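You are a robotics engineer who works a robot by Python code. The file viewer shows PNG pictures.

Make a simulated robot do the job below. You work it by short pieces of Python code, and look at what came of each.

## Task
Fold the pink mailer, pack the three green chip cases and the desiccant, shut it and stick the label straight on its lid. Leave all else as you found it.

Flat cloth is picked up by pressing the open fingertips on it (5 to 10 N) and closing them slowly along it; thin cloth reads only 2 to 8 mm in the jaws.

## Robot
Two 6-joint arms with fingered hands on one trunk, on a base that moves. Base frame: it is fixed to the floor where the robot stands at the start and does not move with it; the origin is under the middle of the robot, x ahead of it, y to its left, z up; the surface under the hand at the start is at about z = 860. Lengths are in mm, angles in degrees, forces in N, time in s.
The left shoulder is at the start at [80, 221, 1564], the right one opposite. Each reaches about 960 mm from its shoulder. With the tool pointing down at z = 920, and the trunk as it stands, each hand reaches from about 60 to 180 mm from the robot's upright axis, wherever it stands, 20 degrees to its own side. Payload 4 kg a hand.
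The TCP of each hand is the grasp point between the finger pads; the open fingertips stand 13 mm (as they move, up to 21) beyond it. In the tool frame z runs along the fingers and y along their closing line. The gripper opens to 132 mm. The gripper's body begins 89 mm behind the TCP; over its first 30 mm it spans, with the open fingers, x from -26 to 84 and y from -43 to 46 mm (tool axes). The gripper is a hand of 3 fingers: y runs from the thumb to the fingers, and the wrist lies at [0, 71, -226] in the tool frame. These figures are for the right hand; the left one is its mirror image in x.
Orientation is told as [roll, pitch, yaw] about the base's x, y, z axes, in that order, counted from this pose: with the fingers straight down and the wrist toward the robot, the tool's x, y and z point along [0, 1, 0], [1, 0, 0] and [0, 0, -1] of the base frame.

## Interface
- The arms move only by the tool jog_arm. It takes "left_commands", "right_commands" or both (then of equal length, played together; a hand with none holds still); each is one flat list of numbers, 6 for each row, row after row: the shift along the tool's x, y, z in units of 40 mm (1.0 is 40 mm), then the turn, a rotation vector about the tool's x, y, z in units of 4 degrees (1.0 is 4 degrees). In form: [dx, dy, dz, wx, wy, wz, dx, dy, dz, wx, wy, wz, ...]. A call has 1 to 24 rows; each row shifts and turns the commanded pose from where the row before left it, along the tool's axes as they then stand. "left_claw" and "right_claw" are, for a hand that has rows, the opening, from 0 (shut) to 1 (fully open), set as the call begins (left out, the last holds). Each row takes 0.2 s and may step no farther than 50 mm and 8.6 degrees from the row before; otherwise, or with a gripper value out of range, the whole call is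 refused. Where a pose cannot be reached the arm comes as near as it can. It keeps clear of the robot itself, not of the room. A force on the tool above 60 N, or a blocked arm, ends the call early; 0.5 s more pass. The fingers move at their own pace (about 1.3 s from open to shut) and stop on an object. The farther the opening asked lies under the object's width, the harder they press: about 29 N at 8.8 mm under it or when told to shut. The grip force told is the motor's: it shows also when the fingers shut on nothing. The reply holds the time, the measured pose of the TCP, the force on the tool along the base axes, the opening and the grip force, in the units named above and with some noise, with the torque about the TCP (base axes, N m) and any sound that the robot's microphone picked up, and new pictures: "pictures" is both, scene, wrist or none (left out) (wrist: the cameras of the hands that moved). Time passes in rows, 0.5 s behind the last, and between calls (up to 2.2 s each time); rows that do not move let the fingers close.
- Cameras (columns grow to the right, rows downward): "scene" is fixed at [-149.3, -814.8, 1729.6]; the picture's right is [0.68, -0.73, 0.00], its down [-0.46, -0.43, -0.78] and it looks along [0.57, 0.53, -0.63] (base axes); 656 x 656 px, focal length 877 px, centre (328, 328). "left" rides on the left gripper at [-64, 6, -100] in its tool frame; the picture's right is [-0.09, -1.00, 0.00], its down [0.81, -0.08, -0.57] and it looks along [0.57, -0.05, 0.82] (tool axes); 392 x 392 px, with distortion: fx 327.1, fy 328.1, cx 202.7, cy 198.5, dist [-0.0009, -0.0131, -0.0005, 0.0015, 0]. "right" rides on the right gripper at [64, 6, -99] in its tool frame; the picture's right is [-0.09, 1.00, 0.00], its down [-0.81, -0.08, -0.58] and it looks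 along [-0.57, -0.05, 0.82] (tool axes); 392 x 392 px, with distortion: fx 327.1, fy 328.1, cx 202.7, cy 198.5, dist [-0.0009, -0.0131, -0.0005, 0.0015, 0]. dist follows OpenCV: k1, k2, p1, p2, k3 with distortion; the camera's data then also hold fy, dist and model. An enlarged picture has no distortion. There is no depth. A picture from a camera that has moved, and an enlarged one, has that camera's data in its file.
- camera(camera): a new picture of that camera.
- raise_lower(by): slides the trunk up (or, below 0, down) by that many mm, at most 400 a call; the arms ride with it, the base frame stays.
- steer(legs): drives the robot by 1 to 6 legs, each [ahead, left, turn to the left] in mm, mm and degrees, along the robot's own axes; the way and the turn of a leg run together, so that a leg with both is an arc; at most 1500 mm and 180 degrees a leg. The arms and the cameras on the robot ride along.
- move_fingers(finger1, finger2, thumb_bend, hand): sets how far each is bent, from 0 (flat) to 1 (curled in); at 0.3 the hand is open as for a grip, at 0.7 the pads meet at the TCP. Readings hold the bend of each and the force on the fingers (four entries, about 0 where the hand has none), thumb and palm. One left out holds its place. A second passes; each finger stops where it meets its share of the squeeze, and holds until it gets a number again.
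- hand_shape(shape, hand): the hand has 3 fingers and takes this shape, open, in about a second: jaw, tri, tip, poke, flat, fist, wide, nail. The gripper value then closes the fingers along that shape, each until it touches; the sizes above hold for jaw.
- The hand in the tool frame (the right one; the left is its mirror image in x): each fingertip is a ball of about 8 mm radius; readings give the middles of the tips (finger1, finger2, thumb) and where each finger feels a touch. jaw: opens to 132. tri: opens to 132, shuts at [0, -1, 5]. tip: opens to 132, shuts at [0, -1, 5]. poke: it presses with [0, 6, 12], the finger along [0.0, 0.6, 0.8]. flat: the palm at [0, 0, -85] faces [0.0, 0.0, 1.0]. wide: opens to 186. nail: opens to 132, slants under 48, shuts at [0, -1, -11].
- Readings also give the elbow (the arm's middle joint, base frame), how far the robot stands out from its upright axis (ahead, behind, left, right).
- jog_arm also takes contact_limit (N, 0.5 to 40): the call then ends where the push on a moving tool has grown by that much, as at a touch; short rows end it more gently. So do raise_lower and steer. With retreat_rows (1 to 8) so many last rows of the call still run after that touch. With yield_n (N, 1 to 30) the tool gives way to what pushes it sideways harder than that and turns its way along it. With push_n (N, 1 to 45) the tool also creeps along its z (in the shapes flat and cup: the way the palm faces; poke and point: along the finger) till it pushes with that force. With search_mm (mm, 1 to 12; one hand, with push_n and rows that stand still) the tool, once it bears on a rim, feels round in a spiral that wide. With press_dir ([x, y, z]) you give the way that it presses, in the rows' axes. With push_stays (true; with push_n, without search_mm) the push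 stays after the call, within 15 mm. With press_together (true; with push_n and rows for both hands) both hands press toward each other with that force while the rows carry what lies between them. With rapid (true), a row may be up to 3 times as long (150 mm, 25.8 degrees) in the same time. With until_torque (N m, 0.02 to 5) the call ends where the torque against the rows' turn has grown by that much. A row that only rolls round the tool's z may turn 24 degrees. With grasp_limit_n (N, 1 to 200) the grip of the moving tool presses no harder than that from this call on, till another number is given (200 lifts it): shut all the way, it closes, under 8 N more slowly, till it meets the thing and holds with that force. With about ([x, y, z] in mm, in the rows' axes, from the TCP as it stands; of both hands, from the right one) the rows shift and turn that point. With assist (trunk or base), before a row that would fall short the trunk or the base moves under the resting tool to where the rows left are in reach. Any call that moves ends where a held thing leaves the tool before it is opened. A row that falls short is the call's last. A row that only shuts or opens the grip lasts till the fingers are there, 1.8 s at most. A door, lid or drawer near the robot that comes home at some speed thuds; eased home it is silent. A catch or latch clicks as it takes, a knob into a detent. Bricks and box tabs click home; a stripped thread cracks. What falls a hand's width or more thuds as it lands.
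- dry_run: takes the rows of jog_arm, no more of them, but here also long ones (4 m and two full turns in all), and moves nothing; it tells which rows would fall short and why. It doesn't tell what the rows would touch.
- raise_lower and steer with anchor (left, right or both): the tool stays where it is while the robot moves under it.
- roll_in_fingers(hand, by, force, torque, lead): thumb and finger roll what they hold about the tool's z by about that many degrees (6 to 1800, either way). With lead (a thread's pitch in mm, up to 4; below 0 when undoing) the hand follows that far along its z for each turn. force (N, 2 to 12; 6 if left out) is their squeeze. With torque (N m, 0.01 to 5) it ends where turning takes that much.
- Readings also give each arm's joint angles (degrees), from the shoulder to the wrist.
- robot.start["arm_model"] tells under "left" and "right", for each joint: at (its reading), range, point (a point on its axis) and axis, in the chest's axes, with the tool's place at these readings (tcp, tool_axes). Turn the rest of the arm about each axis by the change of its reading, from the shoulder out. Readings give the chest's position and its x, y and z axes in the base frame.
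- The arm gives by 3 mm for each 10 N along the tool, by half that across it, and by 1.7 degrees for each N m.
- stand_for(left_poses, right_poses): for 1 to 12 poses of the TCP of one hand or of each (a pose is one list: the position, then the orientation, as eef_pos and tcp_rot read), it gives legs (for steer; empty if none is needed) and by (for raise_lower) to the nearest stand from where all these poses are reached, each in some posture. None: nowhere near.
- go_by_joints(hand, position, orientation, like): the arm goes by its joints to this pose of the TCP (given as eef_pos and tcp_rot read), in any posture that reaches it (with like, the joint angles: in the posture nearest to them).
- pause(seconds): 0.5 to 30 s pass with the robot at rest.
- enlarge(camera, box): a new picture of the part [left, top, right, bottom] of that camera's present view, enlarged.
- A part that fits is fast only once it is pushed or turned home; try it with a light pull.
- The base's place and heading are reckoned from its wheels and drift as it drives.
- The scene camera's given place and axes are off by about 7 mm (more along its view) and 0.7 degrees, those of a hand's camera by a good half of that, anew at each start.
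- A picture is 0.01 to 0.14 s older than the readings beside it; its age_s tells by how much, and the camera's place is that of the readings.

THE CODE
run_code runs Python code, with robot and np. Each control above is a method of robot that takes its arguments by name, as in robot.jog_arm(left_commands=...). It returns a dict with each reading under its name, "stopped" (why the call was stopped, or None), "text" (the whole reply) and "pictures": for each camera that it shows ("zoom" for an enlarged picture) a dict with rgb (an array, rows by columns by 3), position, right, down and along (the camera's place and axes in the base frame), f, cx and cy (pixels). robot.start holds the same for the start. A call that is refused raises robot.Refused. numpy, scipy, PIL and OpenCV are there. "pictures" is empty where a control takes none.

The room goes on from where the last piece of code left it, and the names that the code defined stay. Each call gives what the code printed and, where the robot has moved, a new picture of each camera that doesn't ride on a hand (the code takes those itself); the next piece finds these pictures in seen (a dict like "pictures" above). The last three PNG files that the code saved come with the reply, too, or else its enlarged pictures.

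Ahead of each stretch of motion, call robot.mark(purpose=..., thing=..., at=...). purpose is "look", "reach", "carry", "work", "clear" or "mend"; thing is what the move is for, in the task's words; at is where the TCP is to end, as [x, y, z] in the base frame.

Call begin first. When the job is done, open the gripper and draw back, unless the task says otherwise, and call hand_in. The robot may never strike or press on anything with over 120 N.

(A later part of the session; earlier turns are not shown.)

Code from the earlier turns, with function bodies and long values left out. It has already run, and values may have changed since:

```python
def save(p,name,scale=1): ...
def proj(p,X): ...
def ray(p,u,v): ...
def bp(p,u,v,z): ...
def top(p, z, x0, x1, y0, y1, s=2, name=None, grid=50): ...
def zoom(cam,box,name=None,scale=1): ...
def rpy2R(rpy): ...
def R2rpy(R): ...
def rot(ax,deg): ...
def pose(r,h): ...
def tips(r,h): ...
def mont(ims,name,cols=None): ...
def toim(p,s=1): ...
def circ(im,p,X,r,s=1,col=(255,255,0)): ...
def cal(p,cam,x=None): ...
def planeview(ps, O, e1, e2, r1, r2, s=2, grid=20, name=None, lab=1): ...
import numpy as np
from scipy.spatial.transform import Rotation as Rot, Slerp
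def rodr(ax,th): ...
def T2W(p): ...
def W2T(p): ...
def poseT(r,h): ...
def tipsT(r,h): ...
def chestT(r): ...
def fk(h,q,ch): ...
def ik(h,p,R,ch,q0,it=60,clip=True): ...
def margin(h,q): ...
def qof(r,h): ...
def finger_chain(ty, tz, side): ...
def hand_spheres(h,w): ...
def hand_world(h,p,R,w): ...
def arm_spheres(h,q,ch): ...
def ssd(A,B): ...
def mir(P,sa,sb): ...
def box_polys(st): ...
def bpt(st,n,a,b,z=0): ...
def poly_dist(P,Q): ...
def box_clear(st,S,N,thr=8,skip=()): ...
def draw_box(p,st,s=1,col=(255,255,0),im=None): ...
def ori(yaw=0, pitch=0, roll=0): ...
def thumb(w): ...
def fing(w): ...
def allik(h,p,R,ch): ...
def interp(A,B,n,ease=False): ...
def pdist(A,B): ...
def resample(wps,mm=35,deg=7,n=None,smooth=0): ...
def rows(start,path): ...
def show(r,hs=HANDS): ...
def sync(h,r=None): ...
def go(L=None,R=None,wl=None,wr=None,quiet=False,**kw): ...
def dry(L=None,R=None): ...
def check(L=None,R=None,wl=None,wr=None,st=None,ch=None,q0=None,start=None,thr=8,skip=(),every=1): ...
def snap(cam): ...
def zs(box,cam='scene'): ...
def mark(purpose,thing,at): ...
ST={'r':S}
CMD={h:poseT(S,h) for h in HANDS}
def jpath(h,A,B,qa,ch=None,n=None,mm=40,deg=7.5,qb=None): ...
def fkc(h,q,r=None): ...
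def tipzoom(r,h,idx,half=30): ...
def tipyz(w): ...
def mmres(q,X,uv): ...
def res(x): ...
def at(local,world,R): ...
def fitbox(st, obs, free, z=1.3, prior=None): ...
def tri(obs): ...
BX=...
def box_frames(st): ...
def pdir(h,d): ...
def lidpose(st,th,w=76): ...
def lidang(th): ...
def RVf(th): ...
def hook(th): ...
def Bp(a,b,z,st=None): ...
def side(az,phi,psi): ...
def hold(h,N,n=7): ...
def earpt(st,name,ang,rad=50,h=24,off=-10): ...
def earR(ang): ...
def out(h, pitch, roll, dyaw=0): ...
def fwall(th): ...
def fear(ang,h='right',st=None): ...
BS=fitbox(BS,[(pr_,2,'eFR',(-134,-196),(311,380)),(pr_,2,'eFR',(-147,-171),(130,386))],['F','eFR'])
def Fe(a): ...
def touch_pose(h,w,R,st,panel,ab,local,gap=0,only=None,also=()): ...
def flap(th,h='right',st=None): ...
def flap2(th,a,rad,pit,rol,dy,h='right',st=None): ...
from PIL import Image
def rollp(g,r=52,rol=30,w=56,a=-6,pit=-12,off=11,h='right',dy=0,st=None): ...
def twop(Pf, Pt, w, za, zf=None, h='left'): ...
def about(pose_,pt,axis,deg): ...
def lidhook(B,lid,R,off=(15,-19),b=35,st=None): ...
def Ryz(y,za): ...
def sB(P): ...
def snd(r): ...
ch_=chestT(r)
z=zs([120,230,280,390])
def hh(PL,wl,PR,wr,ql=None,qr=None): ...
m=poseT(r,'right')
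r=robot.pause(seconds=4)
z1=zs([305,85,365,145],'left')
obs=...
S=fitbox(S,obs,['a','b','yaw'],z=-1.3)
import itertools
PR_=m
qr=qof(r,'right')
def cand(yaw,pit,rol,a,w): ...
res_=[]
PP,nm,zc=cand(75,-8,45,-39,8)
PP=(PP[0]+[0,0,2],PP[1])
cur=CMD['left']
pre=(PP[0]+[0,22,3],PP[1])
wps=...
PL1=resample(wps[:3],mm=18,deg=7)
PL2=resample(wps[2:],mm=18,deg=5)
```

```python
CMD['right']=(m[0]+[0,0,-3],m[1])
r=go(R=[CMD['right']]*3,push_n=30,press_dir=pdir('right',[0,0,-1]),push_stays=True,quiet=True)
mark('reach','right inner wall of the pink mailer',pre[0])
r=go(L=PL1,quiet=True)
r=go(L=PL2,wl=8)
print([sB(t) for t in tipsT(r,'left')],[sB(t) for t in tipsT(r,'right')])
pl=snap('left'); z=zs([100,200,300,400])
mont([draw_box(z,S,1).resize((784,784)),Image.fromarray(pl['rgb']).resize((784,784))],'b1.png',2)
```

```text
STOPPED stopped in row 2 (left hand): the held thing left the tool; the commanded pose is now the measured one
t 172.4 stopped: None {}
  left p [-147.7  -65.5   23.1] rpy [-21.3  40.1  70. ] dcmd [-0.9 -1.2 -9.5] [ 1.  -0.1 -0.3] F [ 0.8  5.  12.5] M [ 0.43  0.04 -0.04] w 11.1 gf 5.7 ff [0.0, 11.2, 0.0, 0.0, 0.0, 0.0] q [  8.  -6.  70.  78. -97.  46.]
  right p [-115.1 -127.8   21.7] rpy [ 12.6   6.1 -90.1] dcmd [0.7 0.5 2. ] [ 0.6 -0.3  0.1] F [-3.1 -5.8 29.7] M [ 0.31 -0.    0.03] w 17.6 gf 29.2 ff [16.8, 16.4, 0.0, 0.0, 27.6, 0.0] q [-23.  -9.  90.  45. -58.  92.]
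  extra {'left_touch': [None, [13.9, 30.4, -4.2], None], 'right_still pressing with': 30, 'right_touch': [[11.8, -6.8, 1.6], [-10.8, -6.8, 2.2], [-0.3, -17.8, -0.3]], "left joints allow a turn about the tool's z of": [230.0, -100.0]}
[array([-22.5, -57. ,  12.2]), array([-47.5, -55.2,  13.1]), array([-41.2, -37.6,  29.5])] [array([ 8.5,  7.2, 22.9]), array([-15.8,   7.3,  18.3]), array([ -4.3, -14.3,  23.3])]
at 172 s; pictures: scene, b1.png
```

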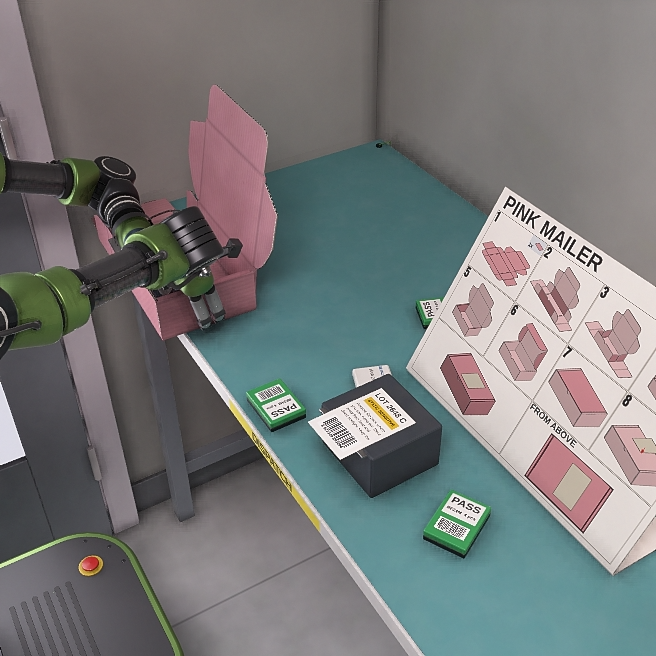

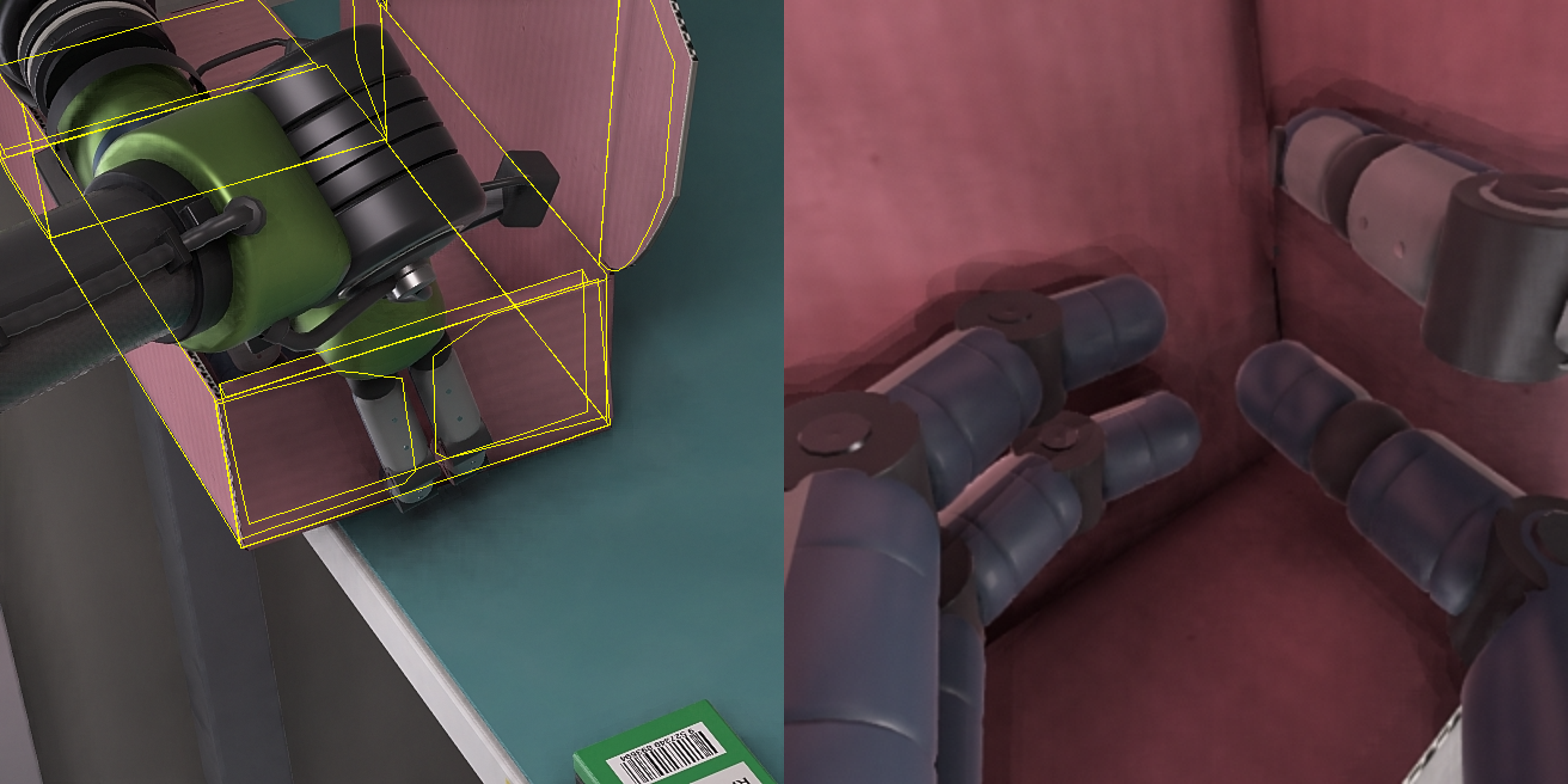

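```python
ml=poseT(r,'left')
CMD['left']=(ml[0]+[0,-0.8,-2.8],PP[1])
P=[(ml[0]+[1,-4,2.5],PP[1]),(ml[0]+[1.5,-14,2.5],PP[1])]
mark('work','right inner wall of the pink mailer',ml[0]+[1.5,-28,2.5])
r=go(L=P,quiet=True); print(r['stopped'],r['left_force'],np.round(poseT(r,'left')[0],1))
P=[(ml[0]+[1.5,-14-d,2.5],PP[1]) for d in (3,6,8,10,12,14,16,18,20)]
r=go(L=P,contact_limit=24)
print([sB(t) for t in tipsT(r,'left')],[sB(t) for t in tipsT(r,'right')])
print([ (k,r[k]) for k in r.keys() if not (k.startswith('left') or k.startswith('right') or k in ('text','pictures'))])
pl=snap('left'); z=zs([100,200,300,400])
mont([draw_box(z,S,1).resize((784,784)),Image.fromarray(pl['rgb']).resize((784,784))],'b1.png',2)
```

```text
None [0.3, 2.3, 5.8] [-149.3  -79.6   26.8]
t 175.8 stopped: None {}
  left p [-147.8  -94.9   27.9] rpy [-21.5  40.8  70. ] dcmd [-1.6  4.6  2.3] [ 0.3  0.  -0.2] F [-2.3 16.7  7.1] M [-0.1   0.01  0.01] w 7.8 gf 0.1 ff [0.1, 2.7, 0.0, 0.0, 16.3, 0.0] q [  2.  -6.  71.  81. -92.  48.]
  right p [-115.  -128.1   21.5] rpy [ 12.6   6.  -90.1] dcmd [0.8 0.2 1.8] [ 0.5 -0.3  0.1] F [ -2.1 -10.3  29.1] M [0.26 0.01 0.07] w 17.6 gf 29.1 ff [17.0, 17.1, 0.0, 0.1, 24.4, 0.0] q [-23.  -9.  90.  45. -58.  92.]
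  extra {'left_touch': [None, [13.5, 33.9, -3.4], [-3.4, -14.6, 8.2]], 'right_still pressing with': 30, 'right_touch': [[11.7, -7.1, 2.6], [-11.0, -7.0, 1.9], [-0.4, -18.7, 0.5]], "left joints allow a turn about the tool's z of": [230.0, -100.0]}
[array([-22. , -26.4,  20.5]), array([-45.6, -27.8,  13.3]), array([-38.6, -15.4,  31.7])] [array([ 8.6,  7.5, 22.7]), array([-15.7,   7.6,  18.1]), array([ -4.2, -14. ,  23. ])]
[('stopped', None), ('time', 175.8), ('trunk travel left (down, up)', [-811.0, 29.0]), ('robot x, y, heading', [100.6, 188.2, -16.4]), ('stands out', [473.0, 290.0, 297.0, 313.0]), ('chest position', [99.1, 190.2, 1558.2]), ('chest axes', [[0.9597, -0.2809, 0.0016], [0.2809, 0.9597, -0.0009], [-0.0013, 0.0013, 1.0]])]
at 176 s; pictures: scene, b1.png
```

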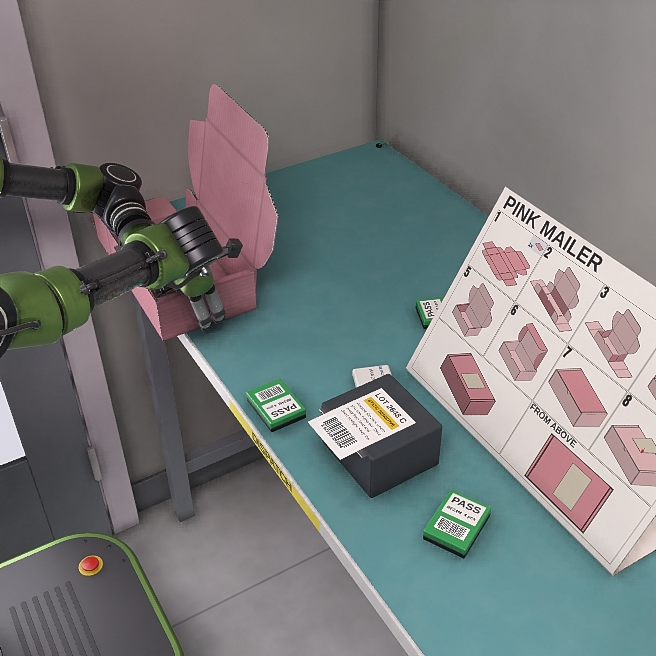

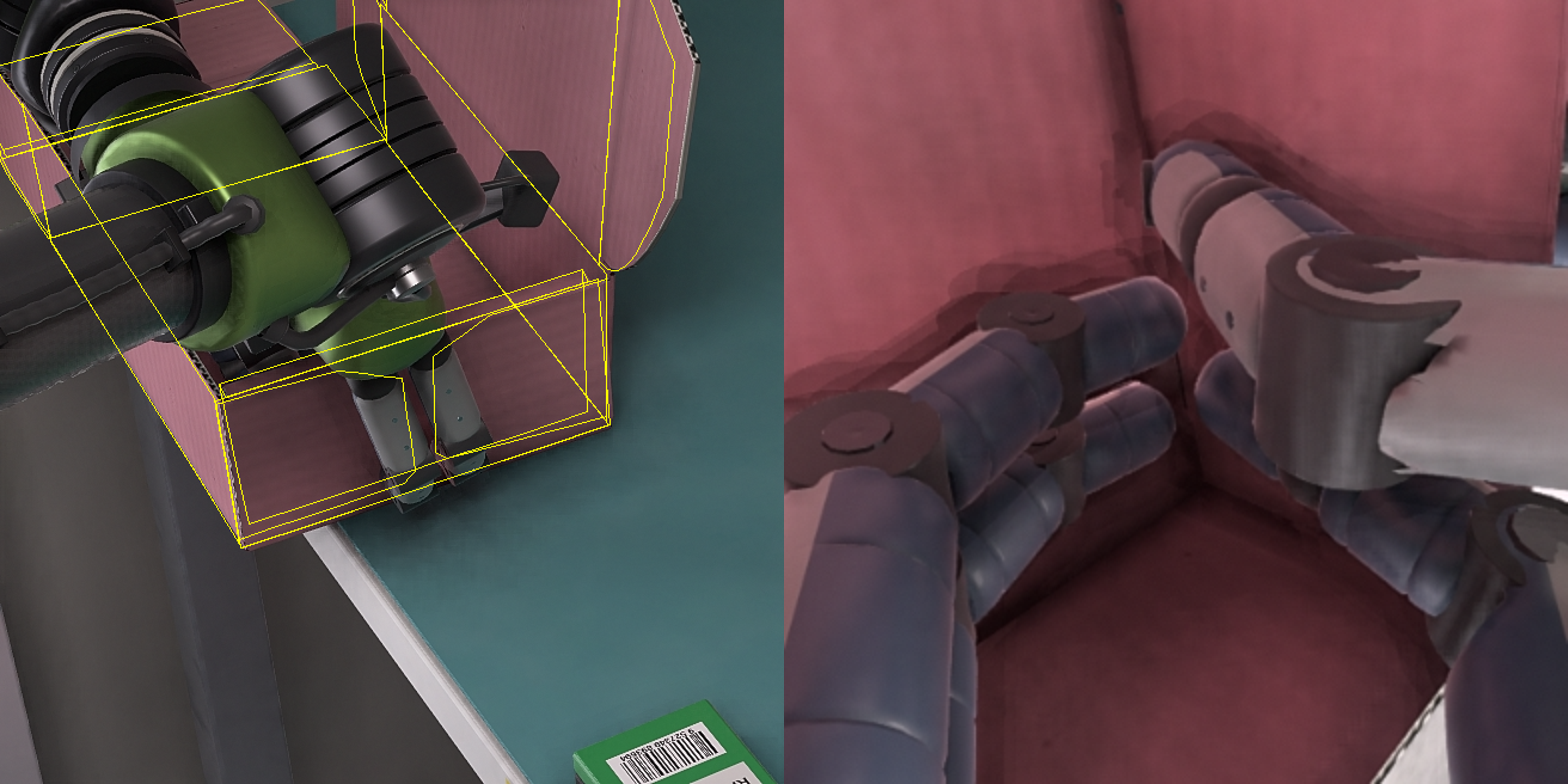

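```python
c_=CMD['left']
P=[(c_[0]+[0,-d,0],c_[1]) for d in (1.5,3,4.5,6,7.5)]
r=go(L=P+[P[-1]]*2,contact_limit=16)
print([sB(t) for t in tipsT(r,'left')],[sB(t) for t in tipsT(r,'right')])
print([ (k,r[k]) for k in r.keys() if not (k.startswith('left') or k.startswith('right') or k in ('text','pictures'))][:3])
pl=snap('left'); z1=zs([130,0,230,100],'left'); z2=zs([230,258,270,298]); z3=zs([138,280,178,320])
mont([Image.fromarray(x['rgb']).resize((656,656),Image.BICUBIC) for x in (pl,z1,z2,z3)],'b1.png',2)
```

```text
STOPPED stopped in row 7 (left hand): the force on the tool changed by as much as was asked; the commanded pose now lies on the row's line, as far along as the tool got
t 178.1 stopped: stopped in row 7 (left hand): the force on the tool changed by as much as was asked; the commanded pose now lies on the row's line, as far along as the tool got {}
  left p [-146.9  -94.2   28.9] rpy [-20.8  40.1  70.7] dcmd [-0.7 12.8  3.3] [1.2 0.3 0.1] F [-0.2 20.6  1.8] M [0.14 0.03 0.05] w 6.7 gf 0.0 ff [0.0, 6.3, 0.1, 0.1, 22.1, 0.1] q [  2.  -7.  72.  81. -92.  49.]
  right p [-114.4 -130.2   20.5] rpy [ 12.6   5.7 -90.1] dcmd [ 1.4 -1.9  0.8] [ 0.2 -0.3  0.1] F [ -1.7 -14.5  28.1] M [0.23 0.03 0.03] w 17.3 gf 28.9 ff [17.3, 17.4, 0.0, 0.0, 23.0, 0.1] q [-23.  -9.  90.  45. -58.  92.]
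  extra {'left_mean force': [4.95, 30.72, 9.44], 'left_touch': [None, [14.2, 30.7, -4.3], [-2.4, -17.1, 13.4]], 'right_mean force': [-4.81, -15.35, 28.77], 'right_still pressing with': 30, 'right_touch': [[12.1, -5.8, 2.0], [-11.6, -6.6, 2.0], [0.8, -14.8, 0.1]], "left joints allow a turn about the tool's z of": [240.0, -90.0], 'stopped in row 7 (left hand)': "the force on the tool changed by as much as was asked; the commanded pose now lies on the row's line, as far along as the tool got"}
[array([-21.2, -27.3,  21.5]), array([-45.4, -26.8,  18. ]), array([-39.3,  -9.2,  34.8])] [array([ 9.4, 10.1, 21.3]), array([-14.8,  11.5,  16. ]), array([-3.5, -9.4, 22.4])]
[('stopped', "stopped in row 7 (left hand): the force on the tool changed by as much as was asked; the commanded pose now lies on the row's line, as far along as the tool got"), ('time', 178.1), ('trunk travel left (down, up)', [-811.0, 29.0])]
at 178 s; pictures: scene, b1.png
```

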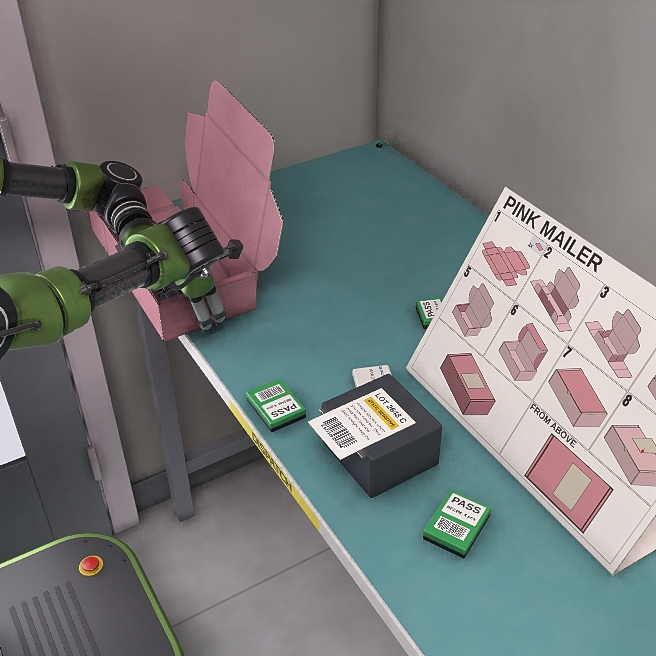

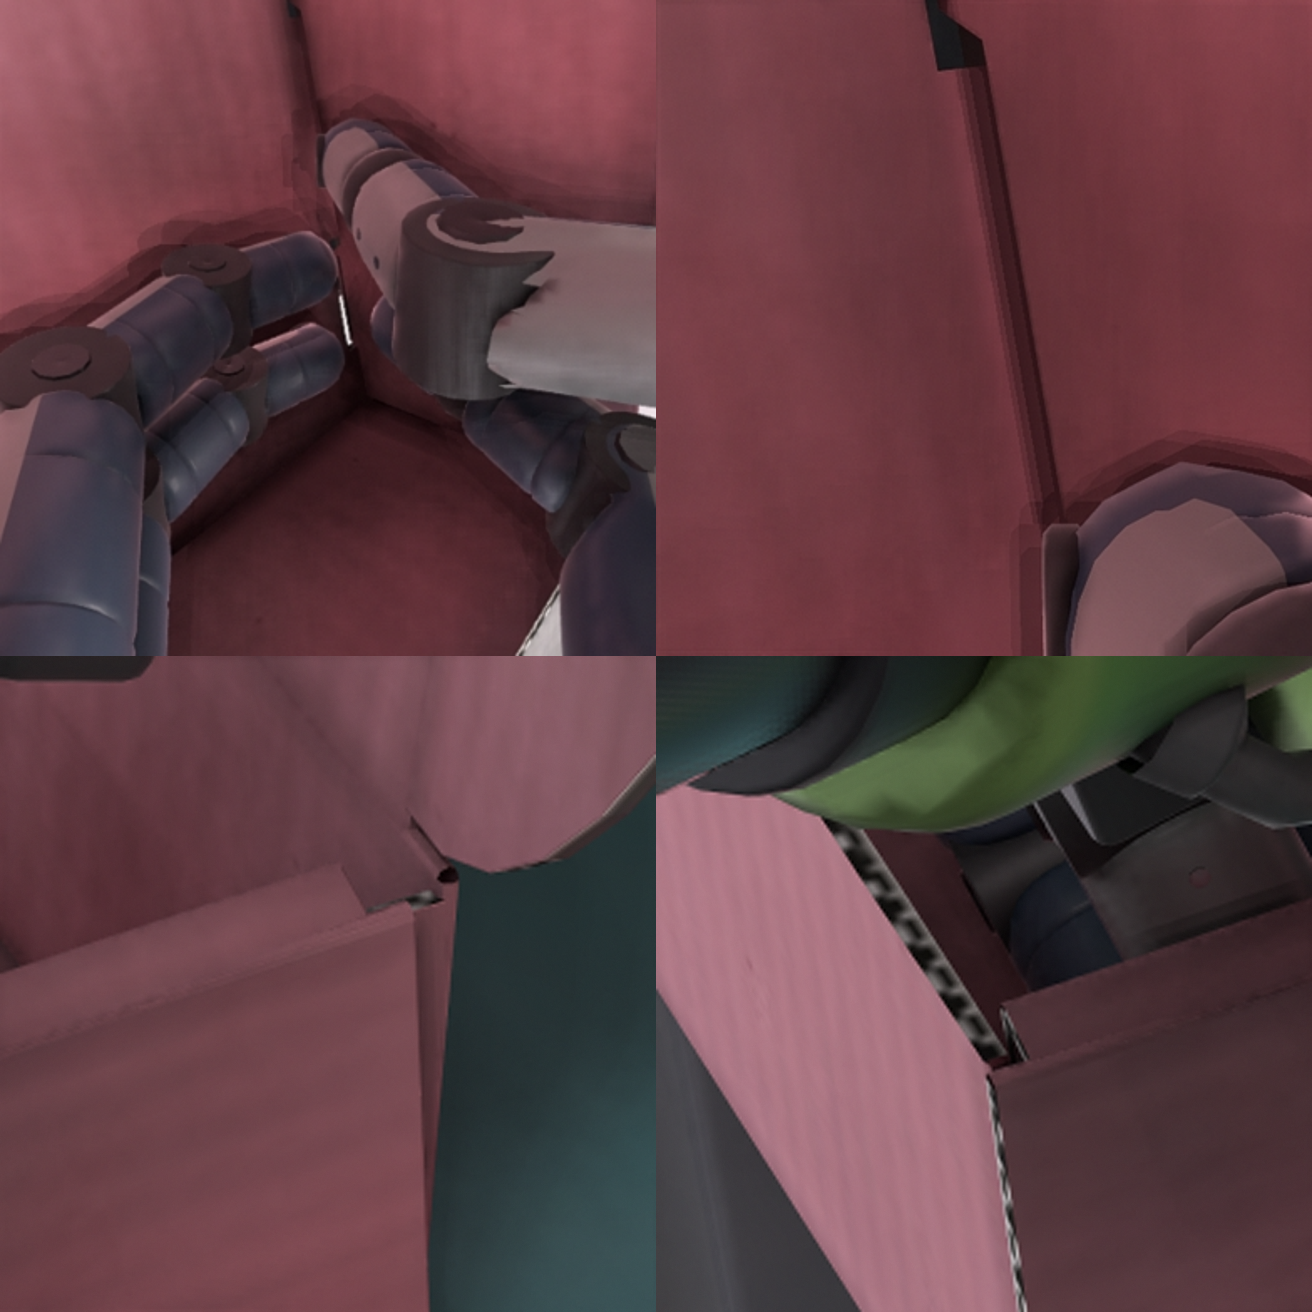

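```python
ml=poseT(r,'left')
CMD['left']=(ml[0]+[0,-4,0],PP[1])
P=[(ml[0]+[0,d,dz],PP[1]) for d,dz in ((2,0),(10,1),(26,4))]
r=go(L=P)
print([sB(t) for t in tipsT(r,'left')],[sB(t) for t in tipsT(r,'right')])
print([ (k,r[k]) for k in r.keys() if not (k.startswith('left') or k.startswith('right') or k in ('text','pictures'))][:3])
pl=snap('left'); z1=zs([220,110,320,210],'left'); z2=zs([200,0,300,100],'left'); z3=zs([138,280,178,320])
mont([Image.fromarray(x['rgb']).resize((656,656),Image.BICUBIC) for x in (pl,z1,z2,z3)],'b1.png',2)
```

```text
t 180.2 stopped: None {}
  left p [-145.7  -68.9   31. ] rpy [-21.2  40.3  70.3] dcmd [ 1.2 -0.7 -1.9] [ 0.9  0.1 -0.1] F [0.1 0.7 0.5] M [-0.03  0.03  0.02] w 8.7 gf 0.0 ff [0.0, 0.1, 0.1, 0.1, 0.0, 0.0] q [  8.  -6.  72.  79. -96.  48.]
  right p [-114.2 -129.1   20.3] rpy [ 12.6   5.9 -90.1] dcmd [ 1.6 -0.7  0.6] [ 0.4 -0.3  0.1] F [-2.  -7.  28.9] M [0.19 0.02 0.01] w 17.3 gf 29.0 ff [15.8, 16.6, 0.1, 0.1, 25.8, 0.0] q [-23.  -9.  90.  45. -58.  92.]
  extra {'right_still pressing with': 30, 'right_touch': [[10.8, -7.0, 2.7], [-11.7, -6.5, 2.6], [0.0, -17.1, -0.3]], "left joints allow a turn about the tool's z of": [230.0, -100.0]}
[array([-20.8, -52.6,  23.7]), array([-44. , -53.6,  16.2]), array([-38.3, -36. ,  36.9])] [array([ 8.5,  8.6, 22.3]), array([-14.4,   9.2,  17.3]), array([ -2.8, -11.6,  22.7])]
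[('stopped', None), ('time', 180.2), ('trunk travel left (down, up)', [-811.0, 29.0])]
at 180 s; pictures: scene, b1.png
```

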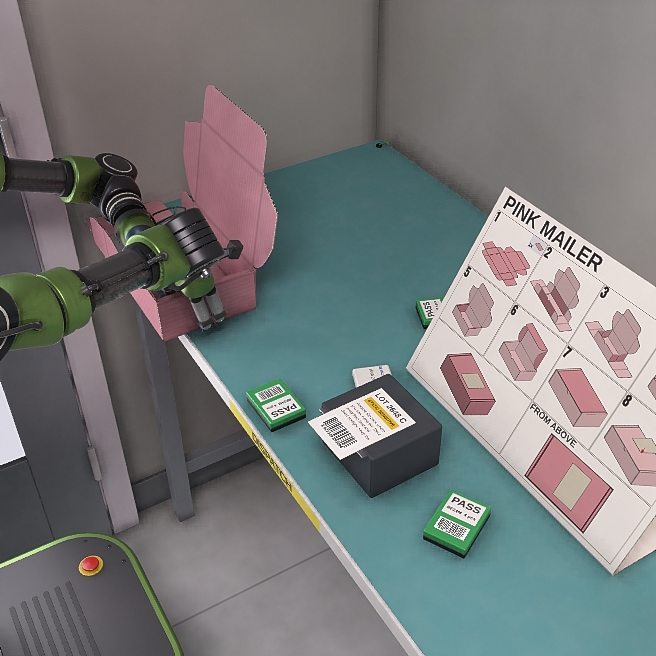

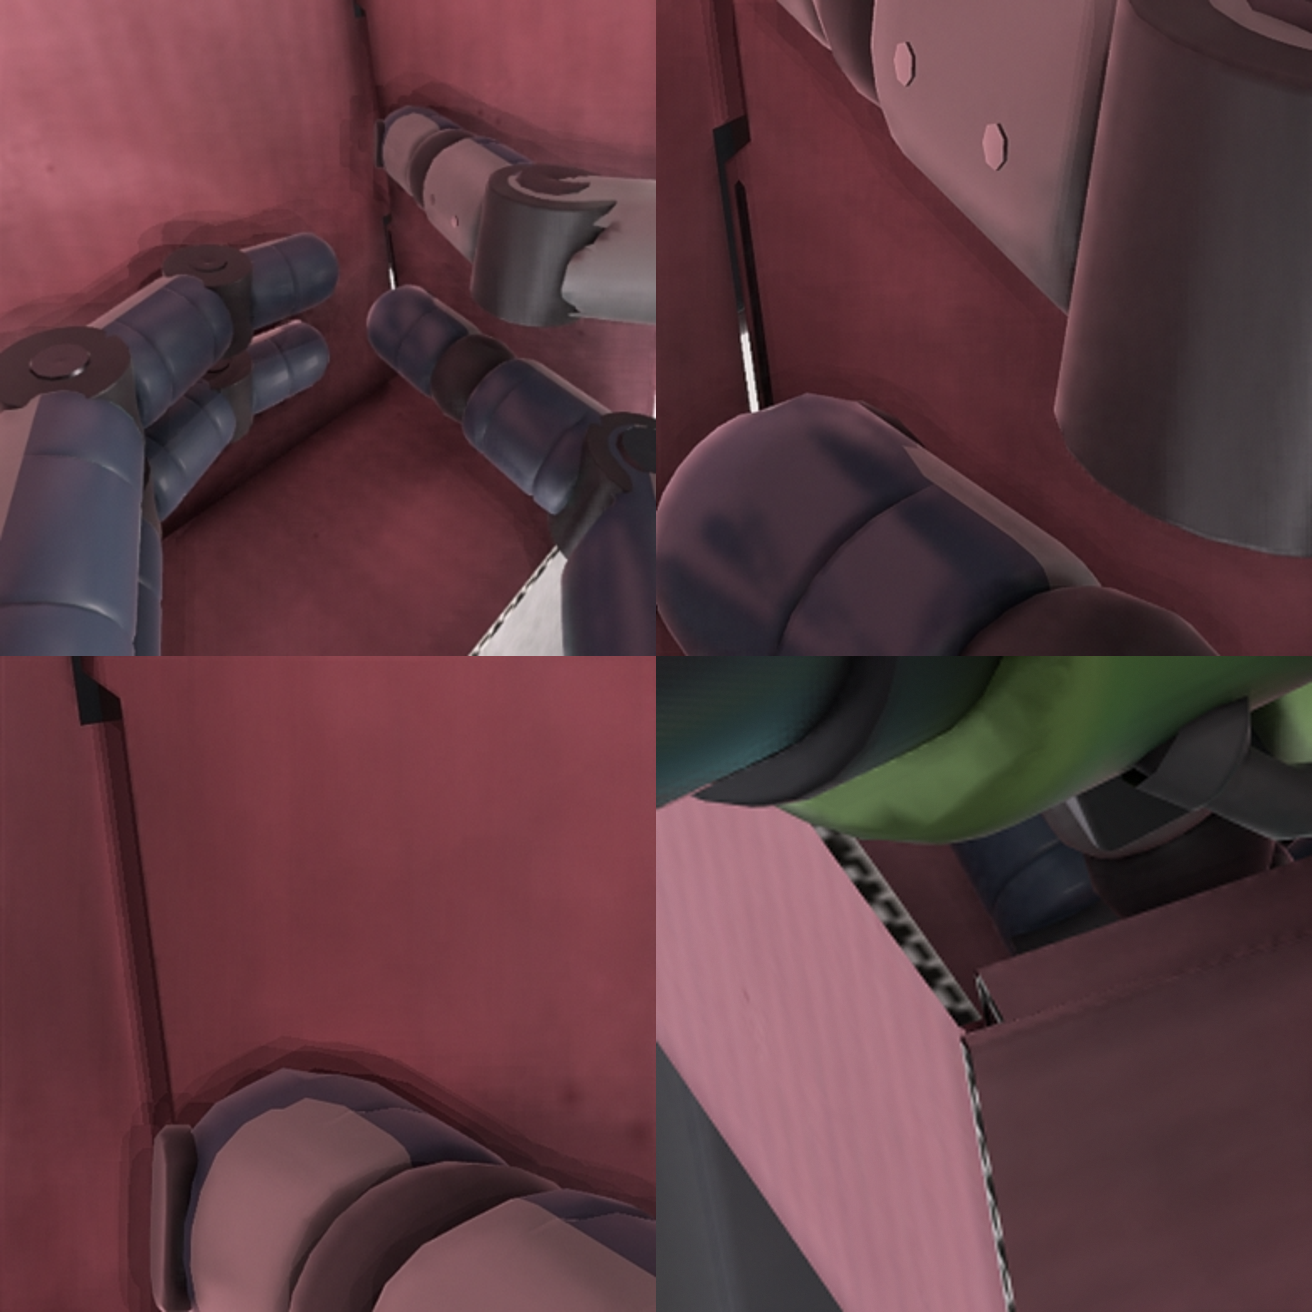

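```python
m=poseT(r,'right'); ml=poseT(r,'left')
pc=m[0]+m[1]@[0,-12,1]
for d in (6,10,14,18):
    g=about(m,pc,(1,0,0),-d); print(d,hh(ml,8,g,14,qof(r,'left'),ik('right',*g,ch_,qof(r,'right'))[0]))
```

```text
6 (np.float64(11.4), np.str_('th'), np.str_('th'))
10 (np.float64(10.5), np.str_('th'), np.str_('th'))
14 (np.float64(9.6), np.str_('th'), np.str_('th'))
18 (np.float64(9.2), np.str_('th'), np.str_('th'))
at 180 s; pictures: none, as the robot has not moved
```

```python
CMD['right']=(m[0],CMD['right'][1])
P0_=CMD['right']; pc=P0_[0]+P0_[1]@[0,-12,1]
P=[about(P0_,pc,(1,0,0),-d) for d in (4,8,12,16)]
mark('work','right inner wall of the pink mailer',P[-1][0])
r=go(R=P+[P[-1]],push_n=36,press_dir=pdir('right',[0,0,-1]),push_stays=True)
print([sB(t) for t in tipsT(r,'right')])
print([ (k,r[k]) for k in r.keys() if not (k.startswith('left') or k.startswith('right') or k in ('text','pictures'))][:4])
pl=snap('left'); z1=zs([220,110,320,210],'left'); z2=zs([200,0,300,100],'left'); z3=zs([230,258,270,298])
mont([Image.fromarray(x['rgb']).resize((656,656),Image.BICUBIC) for x in (pl,z1,z2,z3)],'b1.png',2)
```

```text
t 181.6 stopped: None {}
  left p [-146.1  -68.7   31.1] rpy [-21.3  40.2  70.2] dcmd [ 0.8 -0.5 -1.8] [ 1.  -0.1 -0.1] F [-0.8  0.5 -0.1] M [-0.03 -0.02 -0.02] w 8.7 gf 0.1 ff [0.1, 0.0, 0.0, 0.1, 0.0, 0.1] q [  7.  -6.  72.  79. -96.  48.]
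  right p [-114.4 -126.8   21. ] rpy [ 12.8  -9.4 -90.3] dcmd [-0.1  1.8 -2.6] [ 1.1 -0.5 -0. ] F [-3.8 -6.8 39.6] M [0.33 0.   0.  ] w 17.5 gf 29.1 ff [17.2, 16.1, 0.0, 0.1, 27.0, 0.0] q [-33.  -6.  89.  23. -60. 110.]
  extra {'right_still pressing with': 36, 'right_touch': [[12.4, -3.9, 2.3], [-10.0, -5.1, 1.8], [0.2, -14.1, -1.2]], "right joints allow a turn about the tool's z of": [40.0, -300.0]}
[array([ 9.2,  7.8, 21.7]), array([-13.9,   9.6,  16.7]), array([ -4. , -10.4,  19.1])]
[('stopped', None), ('time', 181.6), ('trunk travel left (down, up)', [-811.0, 29.0]), ('robot x, y, heading', [100.6, 188.1, -16.4])]
at 182 s; pictures: scene, b1.png
```

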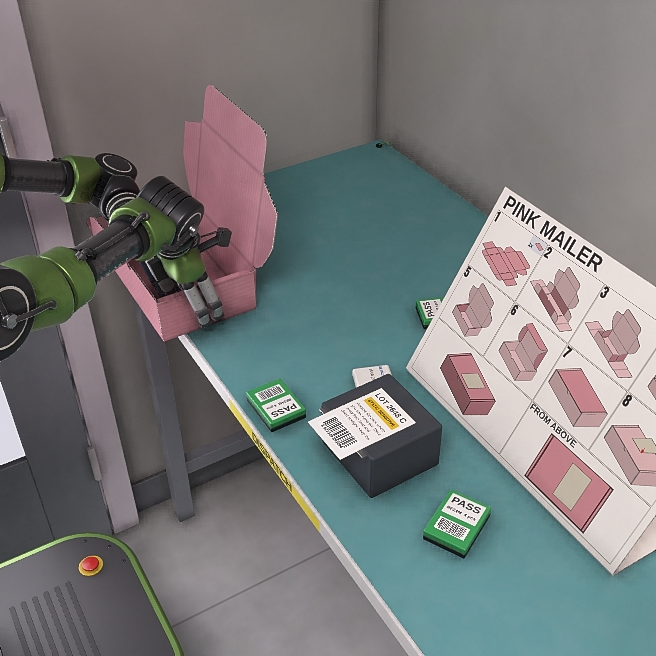

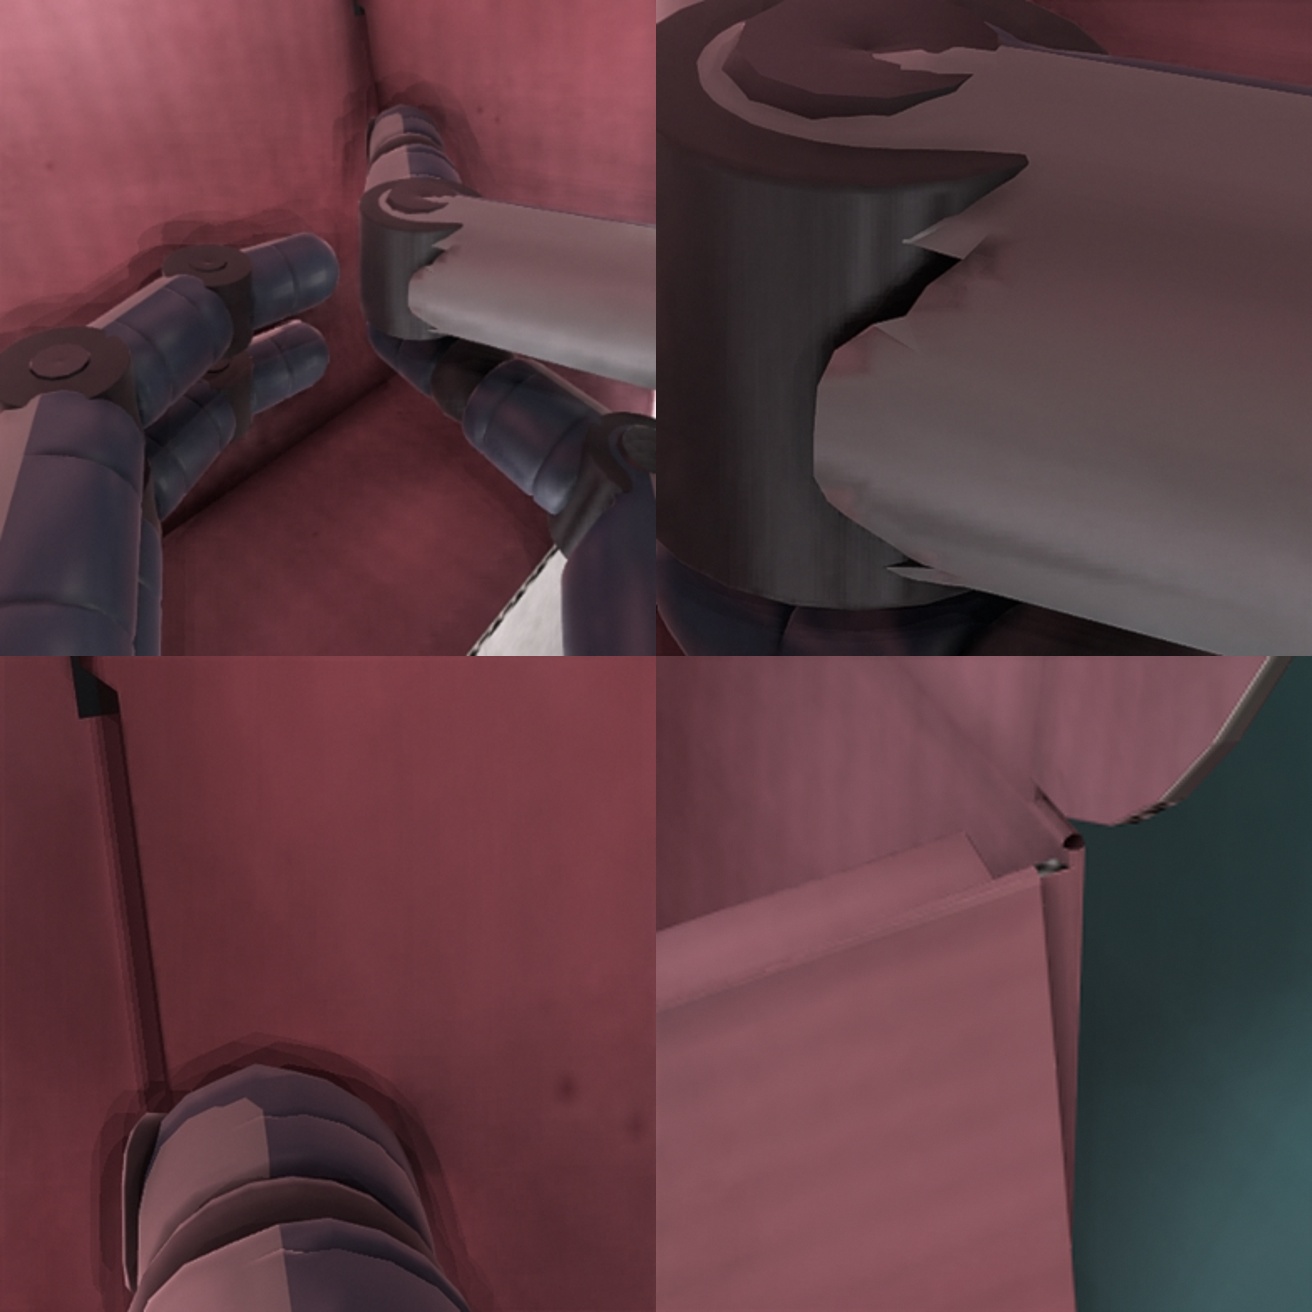

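```python
z=zs([120,230,280,390]); draw_box(z,S,1).save('b1.png')
m=poseT(r,'right'); pcR=m[0]+m[1]@[0,-10,1]; print(sB(pcR))
for rolR,pitR in ((10,-12),(10,-6),(14,-6),(10,-2)):
    PR_=at(np.array([0,-10,1.]),pcR,out('right',pitR,rolR))
    qr=ik('right',*PR_,ch_,qof(r,'right'))[0]
    H,n=hand_world('right',*at(np.array([0,0,1.]),pcR,PR_[1]),6)
    print('R',rolR,pitR,box_clear(S,H,n,thr=14,skip=('base','eFR','eBR','oR','iR')))
    for pitL,rolL,w in itertools.product((-15,-25,-35),(5,18),(50,)):
        PL_=at(thumb(w),Bp(-56,-118,89),out('left',pitL,rolL))
        ql=ik('left',*PL_,ch_,qof(r,'left'))[0]
        print('  ',pitL,rolL,w,hh(PL_,w,PR_,14,ql,qr),box_clear(S,*hand_world('left',*PL_,w),thr=8,skip=('sR','iR','oR','eFR')),np.round(ql))
```

```text
[-3.  -1.1 18.4]
R 10 -12 {'sR': ('th', 11.6)}
   -15 5 50 (np.float64(0.6), np.str_('th'), np.str_('palm')) {'F': ('f2tip', 1.9)} [-21. -21. 111.  41. -64.  97.]
   -15 18 50 (np.float64(1.6), np.str_('th'), np.str_('palm')) {'F': ('f2', -4.0)} [-11. -22. 107.  59. -66.  81.]
   -25 5 50 (np.float64(5.5), np.str_('th'), np.str_('palm')) {'F': ('f2', 1.3)} [-25. -26. 112.  40. -51.  92.]
   -25 18 50 (np.float64(5.8), np.str_('th'), np.str_('palm')) {'F': ('f2', -7.3)} [-14. -27. 107.  63. -54.  72.]
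   -35 5 50 (np.float64(9.8), np.str_('th'), np.str_('palm')) {'F': ('f2', 0.5)} [-30. -30. 111.  40. -36.  86.]
   -35 18 50 (np.float64(9.8), np.str_('th'), np.str_('palm')) {'F': ('f2', -9.3)} [-19. -31. 106.  71. -41.  59.]
R 10 -6 {'sR': ('th', 12.1), 'wR': ('cam', 12.4)}
   -15 5 50 (np.float64(12.4), np.str_('th'), np.str_('palm')) {'F': ('f2tip', 1.9)} [-21. -21. 111.  41. -64.  97.]
   -15 18 50 (np.float64(13.1), np.str_('th'), np.str_('palm')) {'F': ('f2', -4.0)} [-11. -22. 107.  59. -66.  81.]
   -25 5 50 (np.float64(17.1), np.str_('th'), np.str_('palm')) {'F': ('f2', 1.3)} [-25. -26. 112.  40. -51.  92.]
   -25 18 50 (np.float64(17.3), np.str_('th'), np.str_('palm')) {'F': ('f2', -7.3)} [-14. -27. 107.  63. -54.  72.]
   -35 5 50 (np.float64(21.3), np.str_('th'), np.str_('palm')) {'F': ('f2', 0.5)} [-30. -30. 111.  40. -36.  86.]
   -35 18 50 (np.float64(21.1), np.str_('th'), np.str_('palm')) {'F': ('f2', -9.3)} [-19. -31. 106.  71. -41.  59.]
R 14 -6 {'sR': ('th', 8.5), 'wR': ('cam', 10.9)}
   -15 5 50 (np.float64(13.5), np.str_('th'), np.str_('palm')) {'F': ('f2tip', 1.9)} [-21. -21. 111.  41. -64.  97.]
   -15 18 50 (np.float64(15.2), np.str_('th'), np.str_('palm')) {'F': ('f2', -4.0)} [-11. -22. 107.  59. -66.  81.]
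   -25 5 50 (np.float64(18.1), np.str_('th'), np.str_('palm')) {'F': ('f2', 1.3)} [-25. -26. 112.  40. -51.  92.]
   -25 18 50 (np.float64(19.1), np.str_('th'), np.str_('palm')) {'F': ('f2', -7.3)} [-14. -27. 107.  63. -54.  72.]
   -35 5 50 (np.float64(22.2), np.str_('th'), np.str_('palm')) {'F': ('f2', 0.5)} [-30. -30. 111.  40. -36.  86.]
   -35 18 50 (np.float64(22.6), np.str_('th'), np.str_('palm')) {'F': ('f2', -9.3)} [-19. -31. 106.  71. -41.  59.]
R 10 -2 {'sR': ('th', 12.3), 'wR': ('cam', 4.3)}
   -15 5 50 (np.float64(20.3), np.str_('th'), np.str_('palm')) {'F': ('f2tip', 1.9)} [-21. -21. 111.  41. -64.  97.]
   -15 18 50 (np.float64(20.7), np.str_('th'), np.str_('palm')) {'F': ('f2', -4.0)} [-11. -22. 107.  59. -66.  81.]
   -25 5 50 (np.float64(24.8), np.str_('th'), np.str_('palm')) {'F': ('f2', 1.3)} [-25. -26. 112.  40. -51.  92.]
   -25 18 50 (np.float64(24.9), np.str_('th'), np.str_('palm')) {'F': ('f2', -7.3)} [-14. -27. 107.  63. -54.  72.]
   -35 5 50 (np.float64(28.5), np.str_('th'), np.str_('palm')) {'F': ('f2', 0.5)} [-30. -30. 111.  40. -36.  86.]
   -35 18 50 (np.float64(28.3), np.str_('th'), np.str_('palm')) {'F': ('f2', -9.3)} [-19. -31. 106.  71. -41.  59.]
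at 182 s; pictures: b1.png
```

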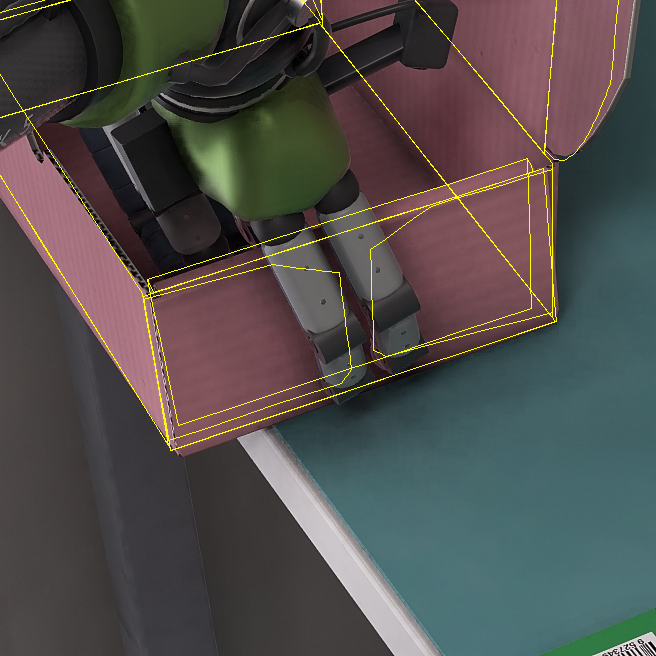

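```python
obs=[(z,1,'base',(-80.5,-123.5),(181,456)),(z,1,'base',(80.5,-123.5),(556,322)),(z,1,'oR',(-80.5,-197.3),(151,300)),(z,1,'oR',(80.5,-197.3),(545,171))]
S=fitbox(S,obs,['a','b','yaw'],z=-1.3)
for k_ in ('a','b','yaw'): BX[k_]=S[k_]; BS[k_]=S[k_]
print([sB(t) for t in tipsT(r,'right')])
sync('left'); CMD['right']=(m[0],CMD['right'][1])
PR_=at(np.array([0,-10,1.]),pcR+[0,0,4.5],out('right',-5,12))
WT=50
TOP=at(thumb(WT),Bp(-51,-118.3,101),out('left',-15,1))
cur=CMD['left']
wps=[cur,(cur[0]+[2,14,22],cur[1]),(np.array([-145,-50,95.]),interp(cur,TOP,2)[0][1]),(TOP[0]+[0,8,8],TOP[1]),TOP]
PL2=resample(wps,mm=25,deg=7)
n_=len(PL2); PR2=interp(CMD['right'],PR_,n_-2)+[PR_]*2
check(L=PL2,R=PR2,wl=WT,wr=8,st=S,thr=12,skip=('eFR','eBR','base','oR'))
```

```text
{'a': -108.9, 'b': 4.2, 'yaw': -0.5} res [-1.7  0.3  0.8 -0.2 -0.3  0.5  0.5 -1.1]
[array([ 7.9,  7.1, 21.7]), array([-15.2,   8.3,  16.7]), array([ -4.9, -11.5,  19.1])]
 0 | l [-144  -56   51] q[  10   -7   75   78 -100   51] | r [-114 -127   21] q[-30  -5  88  28 -61 107] tab7 r{iR: (th, -9.0)} | L-R 4 th/palm
 1 | l [-144  -53   65] q[  8 -10  85  75 -95  57] | r [-114 -127   21] q[-28  -5  88  33 -62 103] tab7 r{iR: (th, -8.9)} | L-R 3 th/palm
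 2 | l [-145  -52   78] q[  5 -14  94  70 -90  63] | r [-114 -127   21] q[-25  -5  88  38 -62  99] tab6 r{iR: (th, -8.9)} | L-R 4 th/palm
 3 | l [-145  -50   91] q[  2 -16 101  65 -86  70] | r [-114 -127   22] q[-22  -5  87  43 -64  96] tab6 r{sR: (th, 10.1), iR: (th, -9.0)} | L-R 5 th/palm
 4 | l [-149  -55   99] q[ -4 -18 107  58 -80  77] | r [-114 -127   22] q[-20  -5  86  48 -65  93] tab5 r{sR: (th, 7.1), iR: (th, -9.1)} | L-R 7 th/palm
 5 | l [-154  -61  104] q[-11 -20 111  50 -74  86] | r [-114 -127   22] q[-17  -5  85  53 -67  89] tab5 r{sR: (th, 3.9), iR: (th, -9.3), wR: (cam, 10.4)} | L-R 10 th/palm
 6 | l [-159  -68  109] q[-18 -20 114  40 -70  96] | r [-114 -127   22] q[-17  -5  85  53 -67  89] tab5 r{sR: (th, 3.9), iR: (th, -9.3), wR: (cam, 10.4)} | L-R 8 th/palm
 7 | l [-162  -80  104] q[-24 -19 113  34 -67 103] | r [-114 -127   22] q[-17  -5  85  53 -67  89] tab5 r{sR: (th, 3.9), iR: (th, -9.3), wR: (cam, 10.4)} | L-R 7 th/palm
at 182 s; pictures: none, as the robot has not moved
```

```python
TOP=at(thumb(WT),Bp(-54,-118.3,101),out('left',-20,1))
wps=[cur,(cur[0]+[0,26,16],cur[1]),(np.array([-150,-30,95.]),interp(cur,TOP,2)[0][1]),(TOP[0]+[0,12,8],TOP[1]),TOP]
PL2=resample(wps,mm=28,deg=7)
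n_=len(PL2); PR2=interp(CMD['right'],PR_,5)+[PR_]*(n_-5)
check(L=PL2,R=PR2,wl=WT,wr=8,st=S,thr=12,skip=('eFR','eBR','base','oR','iR'))
```

```text
0 | l [-146  -45   45] q[  12   -6   74   77 -101   50] tab9 l{F: (palm, 10.9)} | r [-114 -127   21] q[-30  -5  88  29 -61 106] tab7 | L-R 12 thtip/th
 1 | l [-147  -39   60] q[ 11 -10  84  74 -97  55] | r [-114 -127   21] q[-27  -5  88  35 -62 102] tab6 | L-R 16 thtip/th
 2 | l [-148  -35   76] q[  9 -14  94  70 -93  60] | r [-114 -127   21] q[-23  -5  87  41 -63  97] tab6 r{sR: (th, 11.4)} | L-R 21 thtip/th
 3 | l [-150  -31   91] q[  6 -18 102  65 -88  66] | r [-114 -127   22] q[-20  -5  86  47 -65  93] tab6 r{sR: (th, 7.7)} | L-R 28 thtip/th
 4 | l [-153  -38   99] q[  0 -21 108  59 -80  72] | r [-114 -127   22] q[-17  -5  85  53 -67  89] tab5 r{sR: (th, 3.9), wR: (cam, 10.4)} 
 5 | l [-158  -50  104] q[ -9 -23 112  51 -72  81] | r [-114 -127   22] q[-17  -5  85  53 -67  89] tab5 r{sR: (th, 3.9), wR: (cam, 10.4)} | L-R 21 th/palm
 6 | l [-163  -62  110] q[-19 -23 115  40 -65  93] | r [-114 -127   22] q[-17  -5  85  53 -67  89] tab5 r{sR: (th, 3.9), wR: (cam, 10.4)} | L-R 15 th/palm
 7 | l [-165  -80  104] q[-26 -22 115  33 -60 101] | r [-114 -127   22] q[-17  -5  85  53 -67  89] tab5 r{sR: (th, 3.9), wR: (cam, 10.4)} | L-R 12 th/palm
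at 182 s; pictures: none, as the robot has not moved
```

```python
mark('reach','top of the right inner wall of the pink mailer',TOP[0])
r=go(L=PL2,R=PR2,wl=WT)
print([sB(t) for t in tipsT(r,'left')],[sB(t) for t in tipsT(r,'right')])
pl=snap('left'); pr=snap('right'); z=zs([120,230,280,390])
mont([draw_box(z,S,1).resize((784,784)),draw_box(pl,S,2),Image.fromarray(pl['rgb']).resize((784,784)),draw_box(pr,S,2)],'b1.png',2)
```

```text
t 183.7 stopped: None {}
  left p [-164.8  -79.2  104.6] rpy [-19.7   0.7  89.8] dcmd [0.6 0.6 0.4] [ 0.3  0.3 -0.2] F [0.3 0.8 0.8] M [-0.01  0.01  0.01] w 49.6 gf 0.1 ff [0.1, 0.1, 0.0, 0.1, 0.0, 0.0] q [-27. -23. 116.  32. -60. 102.]
  right p [-114.4 -130.2   14.9] rpy [  5.3  12.9 -90. ] dcmd [-0.2 -3.2 -6.9] [ 0.9 -0.3 -0. ] F [ 0.7 -6.5 24.3] M [ 0.19 -0.12  0.01] w 17.3 gf 28.8 ff [16.5, 13.1, 0.1, 0.0, 23.1, 0.0] q [-17.  -6.  85.  54. -66.  87.]
  extra {'right_touch': [[11.0, -7.3, 1.5], [-12.2, -7.8, 1.5], [0.2, -17.6, 0.0]], "left joints allow a turn about the tool's z of": [90.0, -40.0], "right joints allow a turn about the tool's z of": [60.0, -150.0]}
[array([-42.1, -72.5, 103.5]), array([-65.3, -72.6,  95.3]), array([-53.7,  -5.7, 101.4])] [array([ 7.7,  8.2, 16.3]), array([-16.3,   8.5,  12.9]), array([ -4.2, -13. ,  18.9])]
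at 184 s; pictures: scene, b1.png
```

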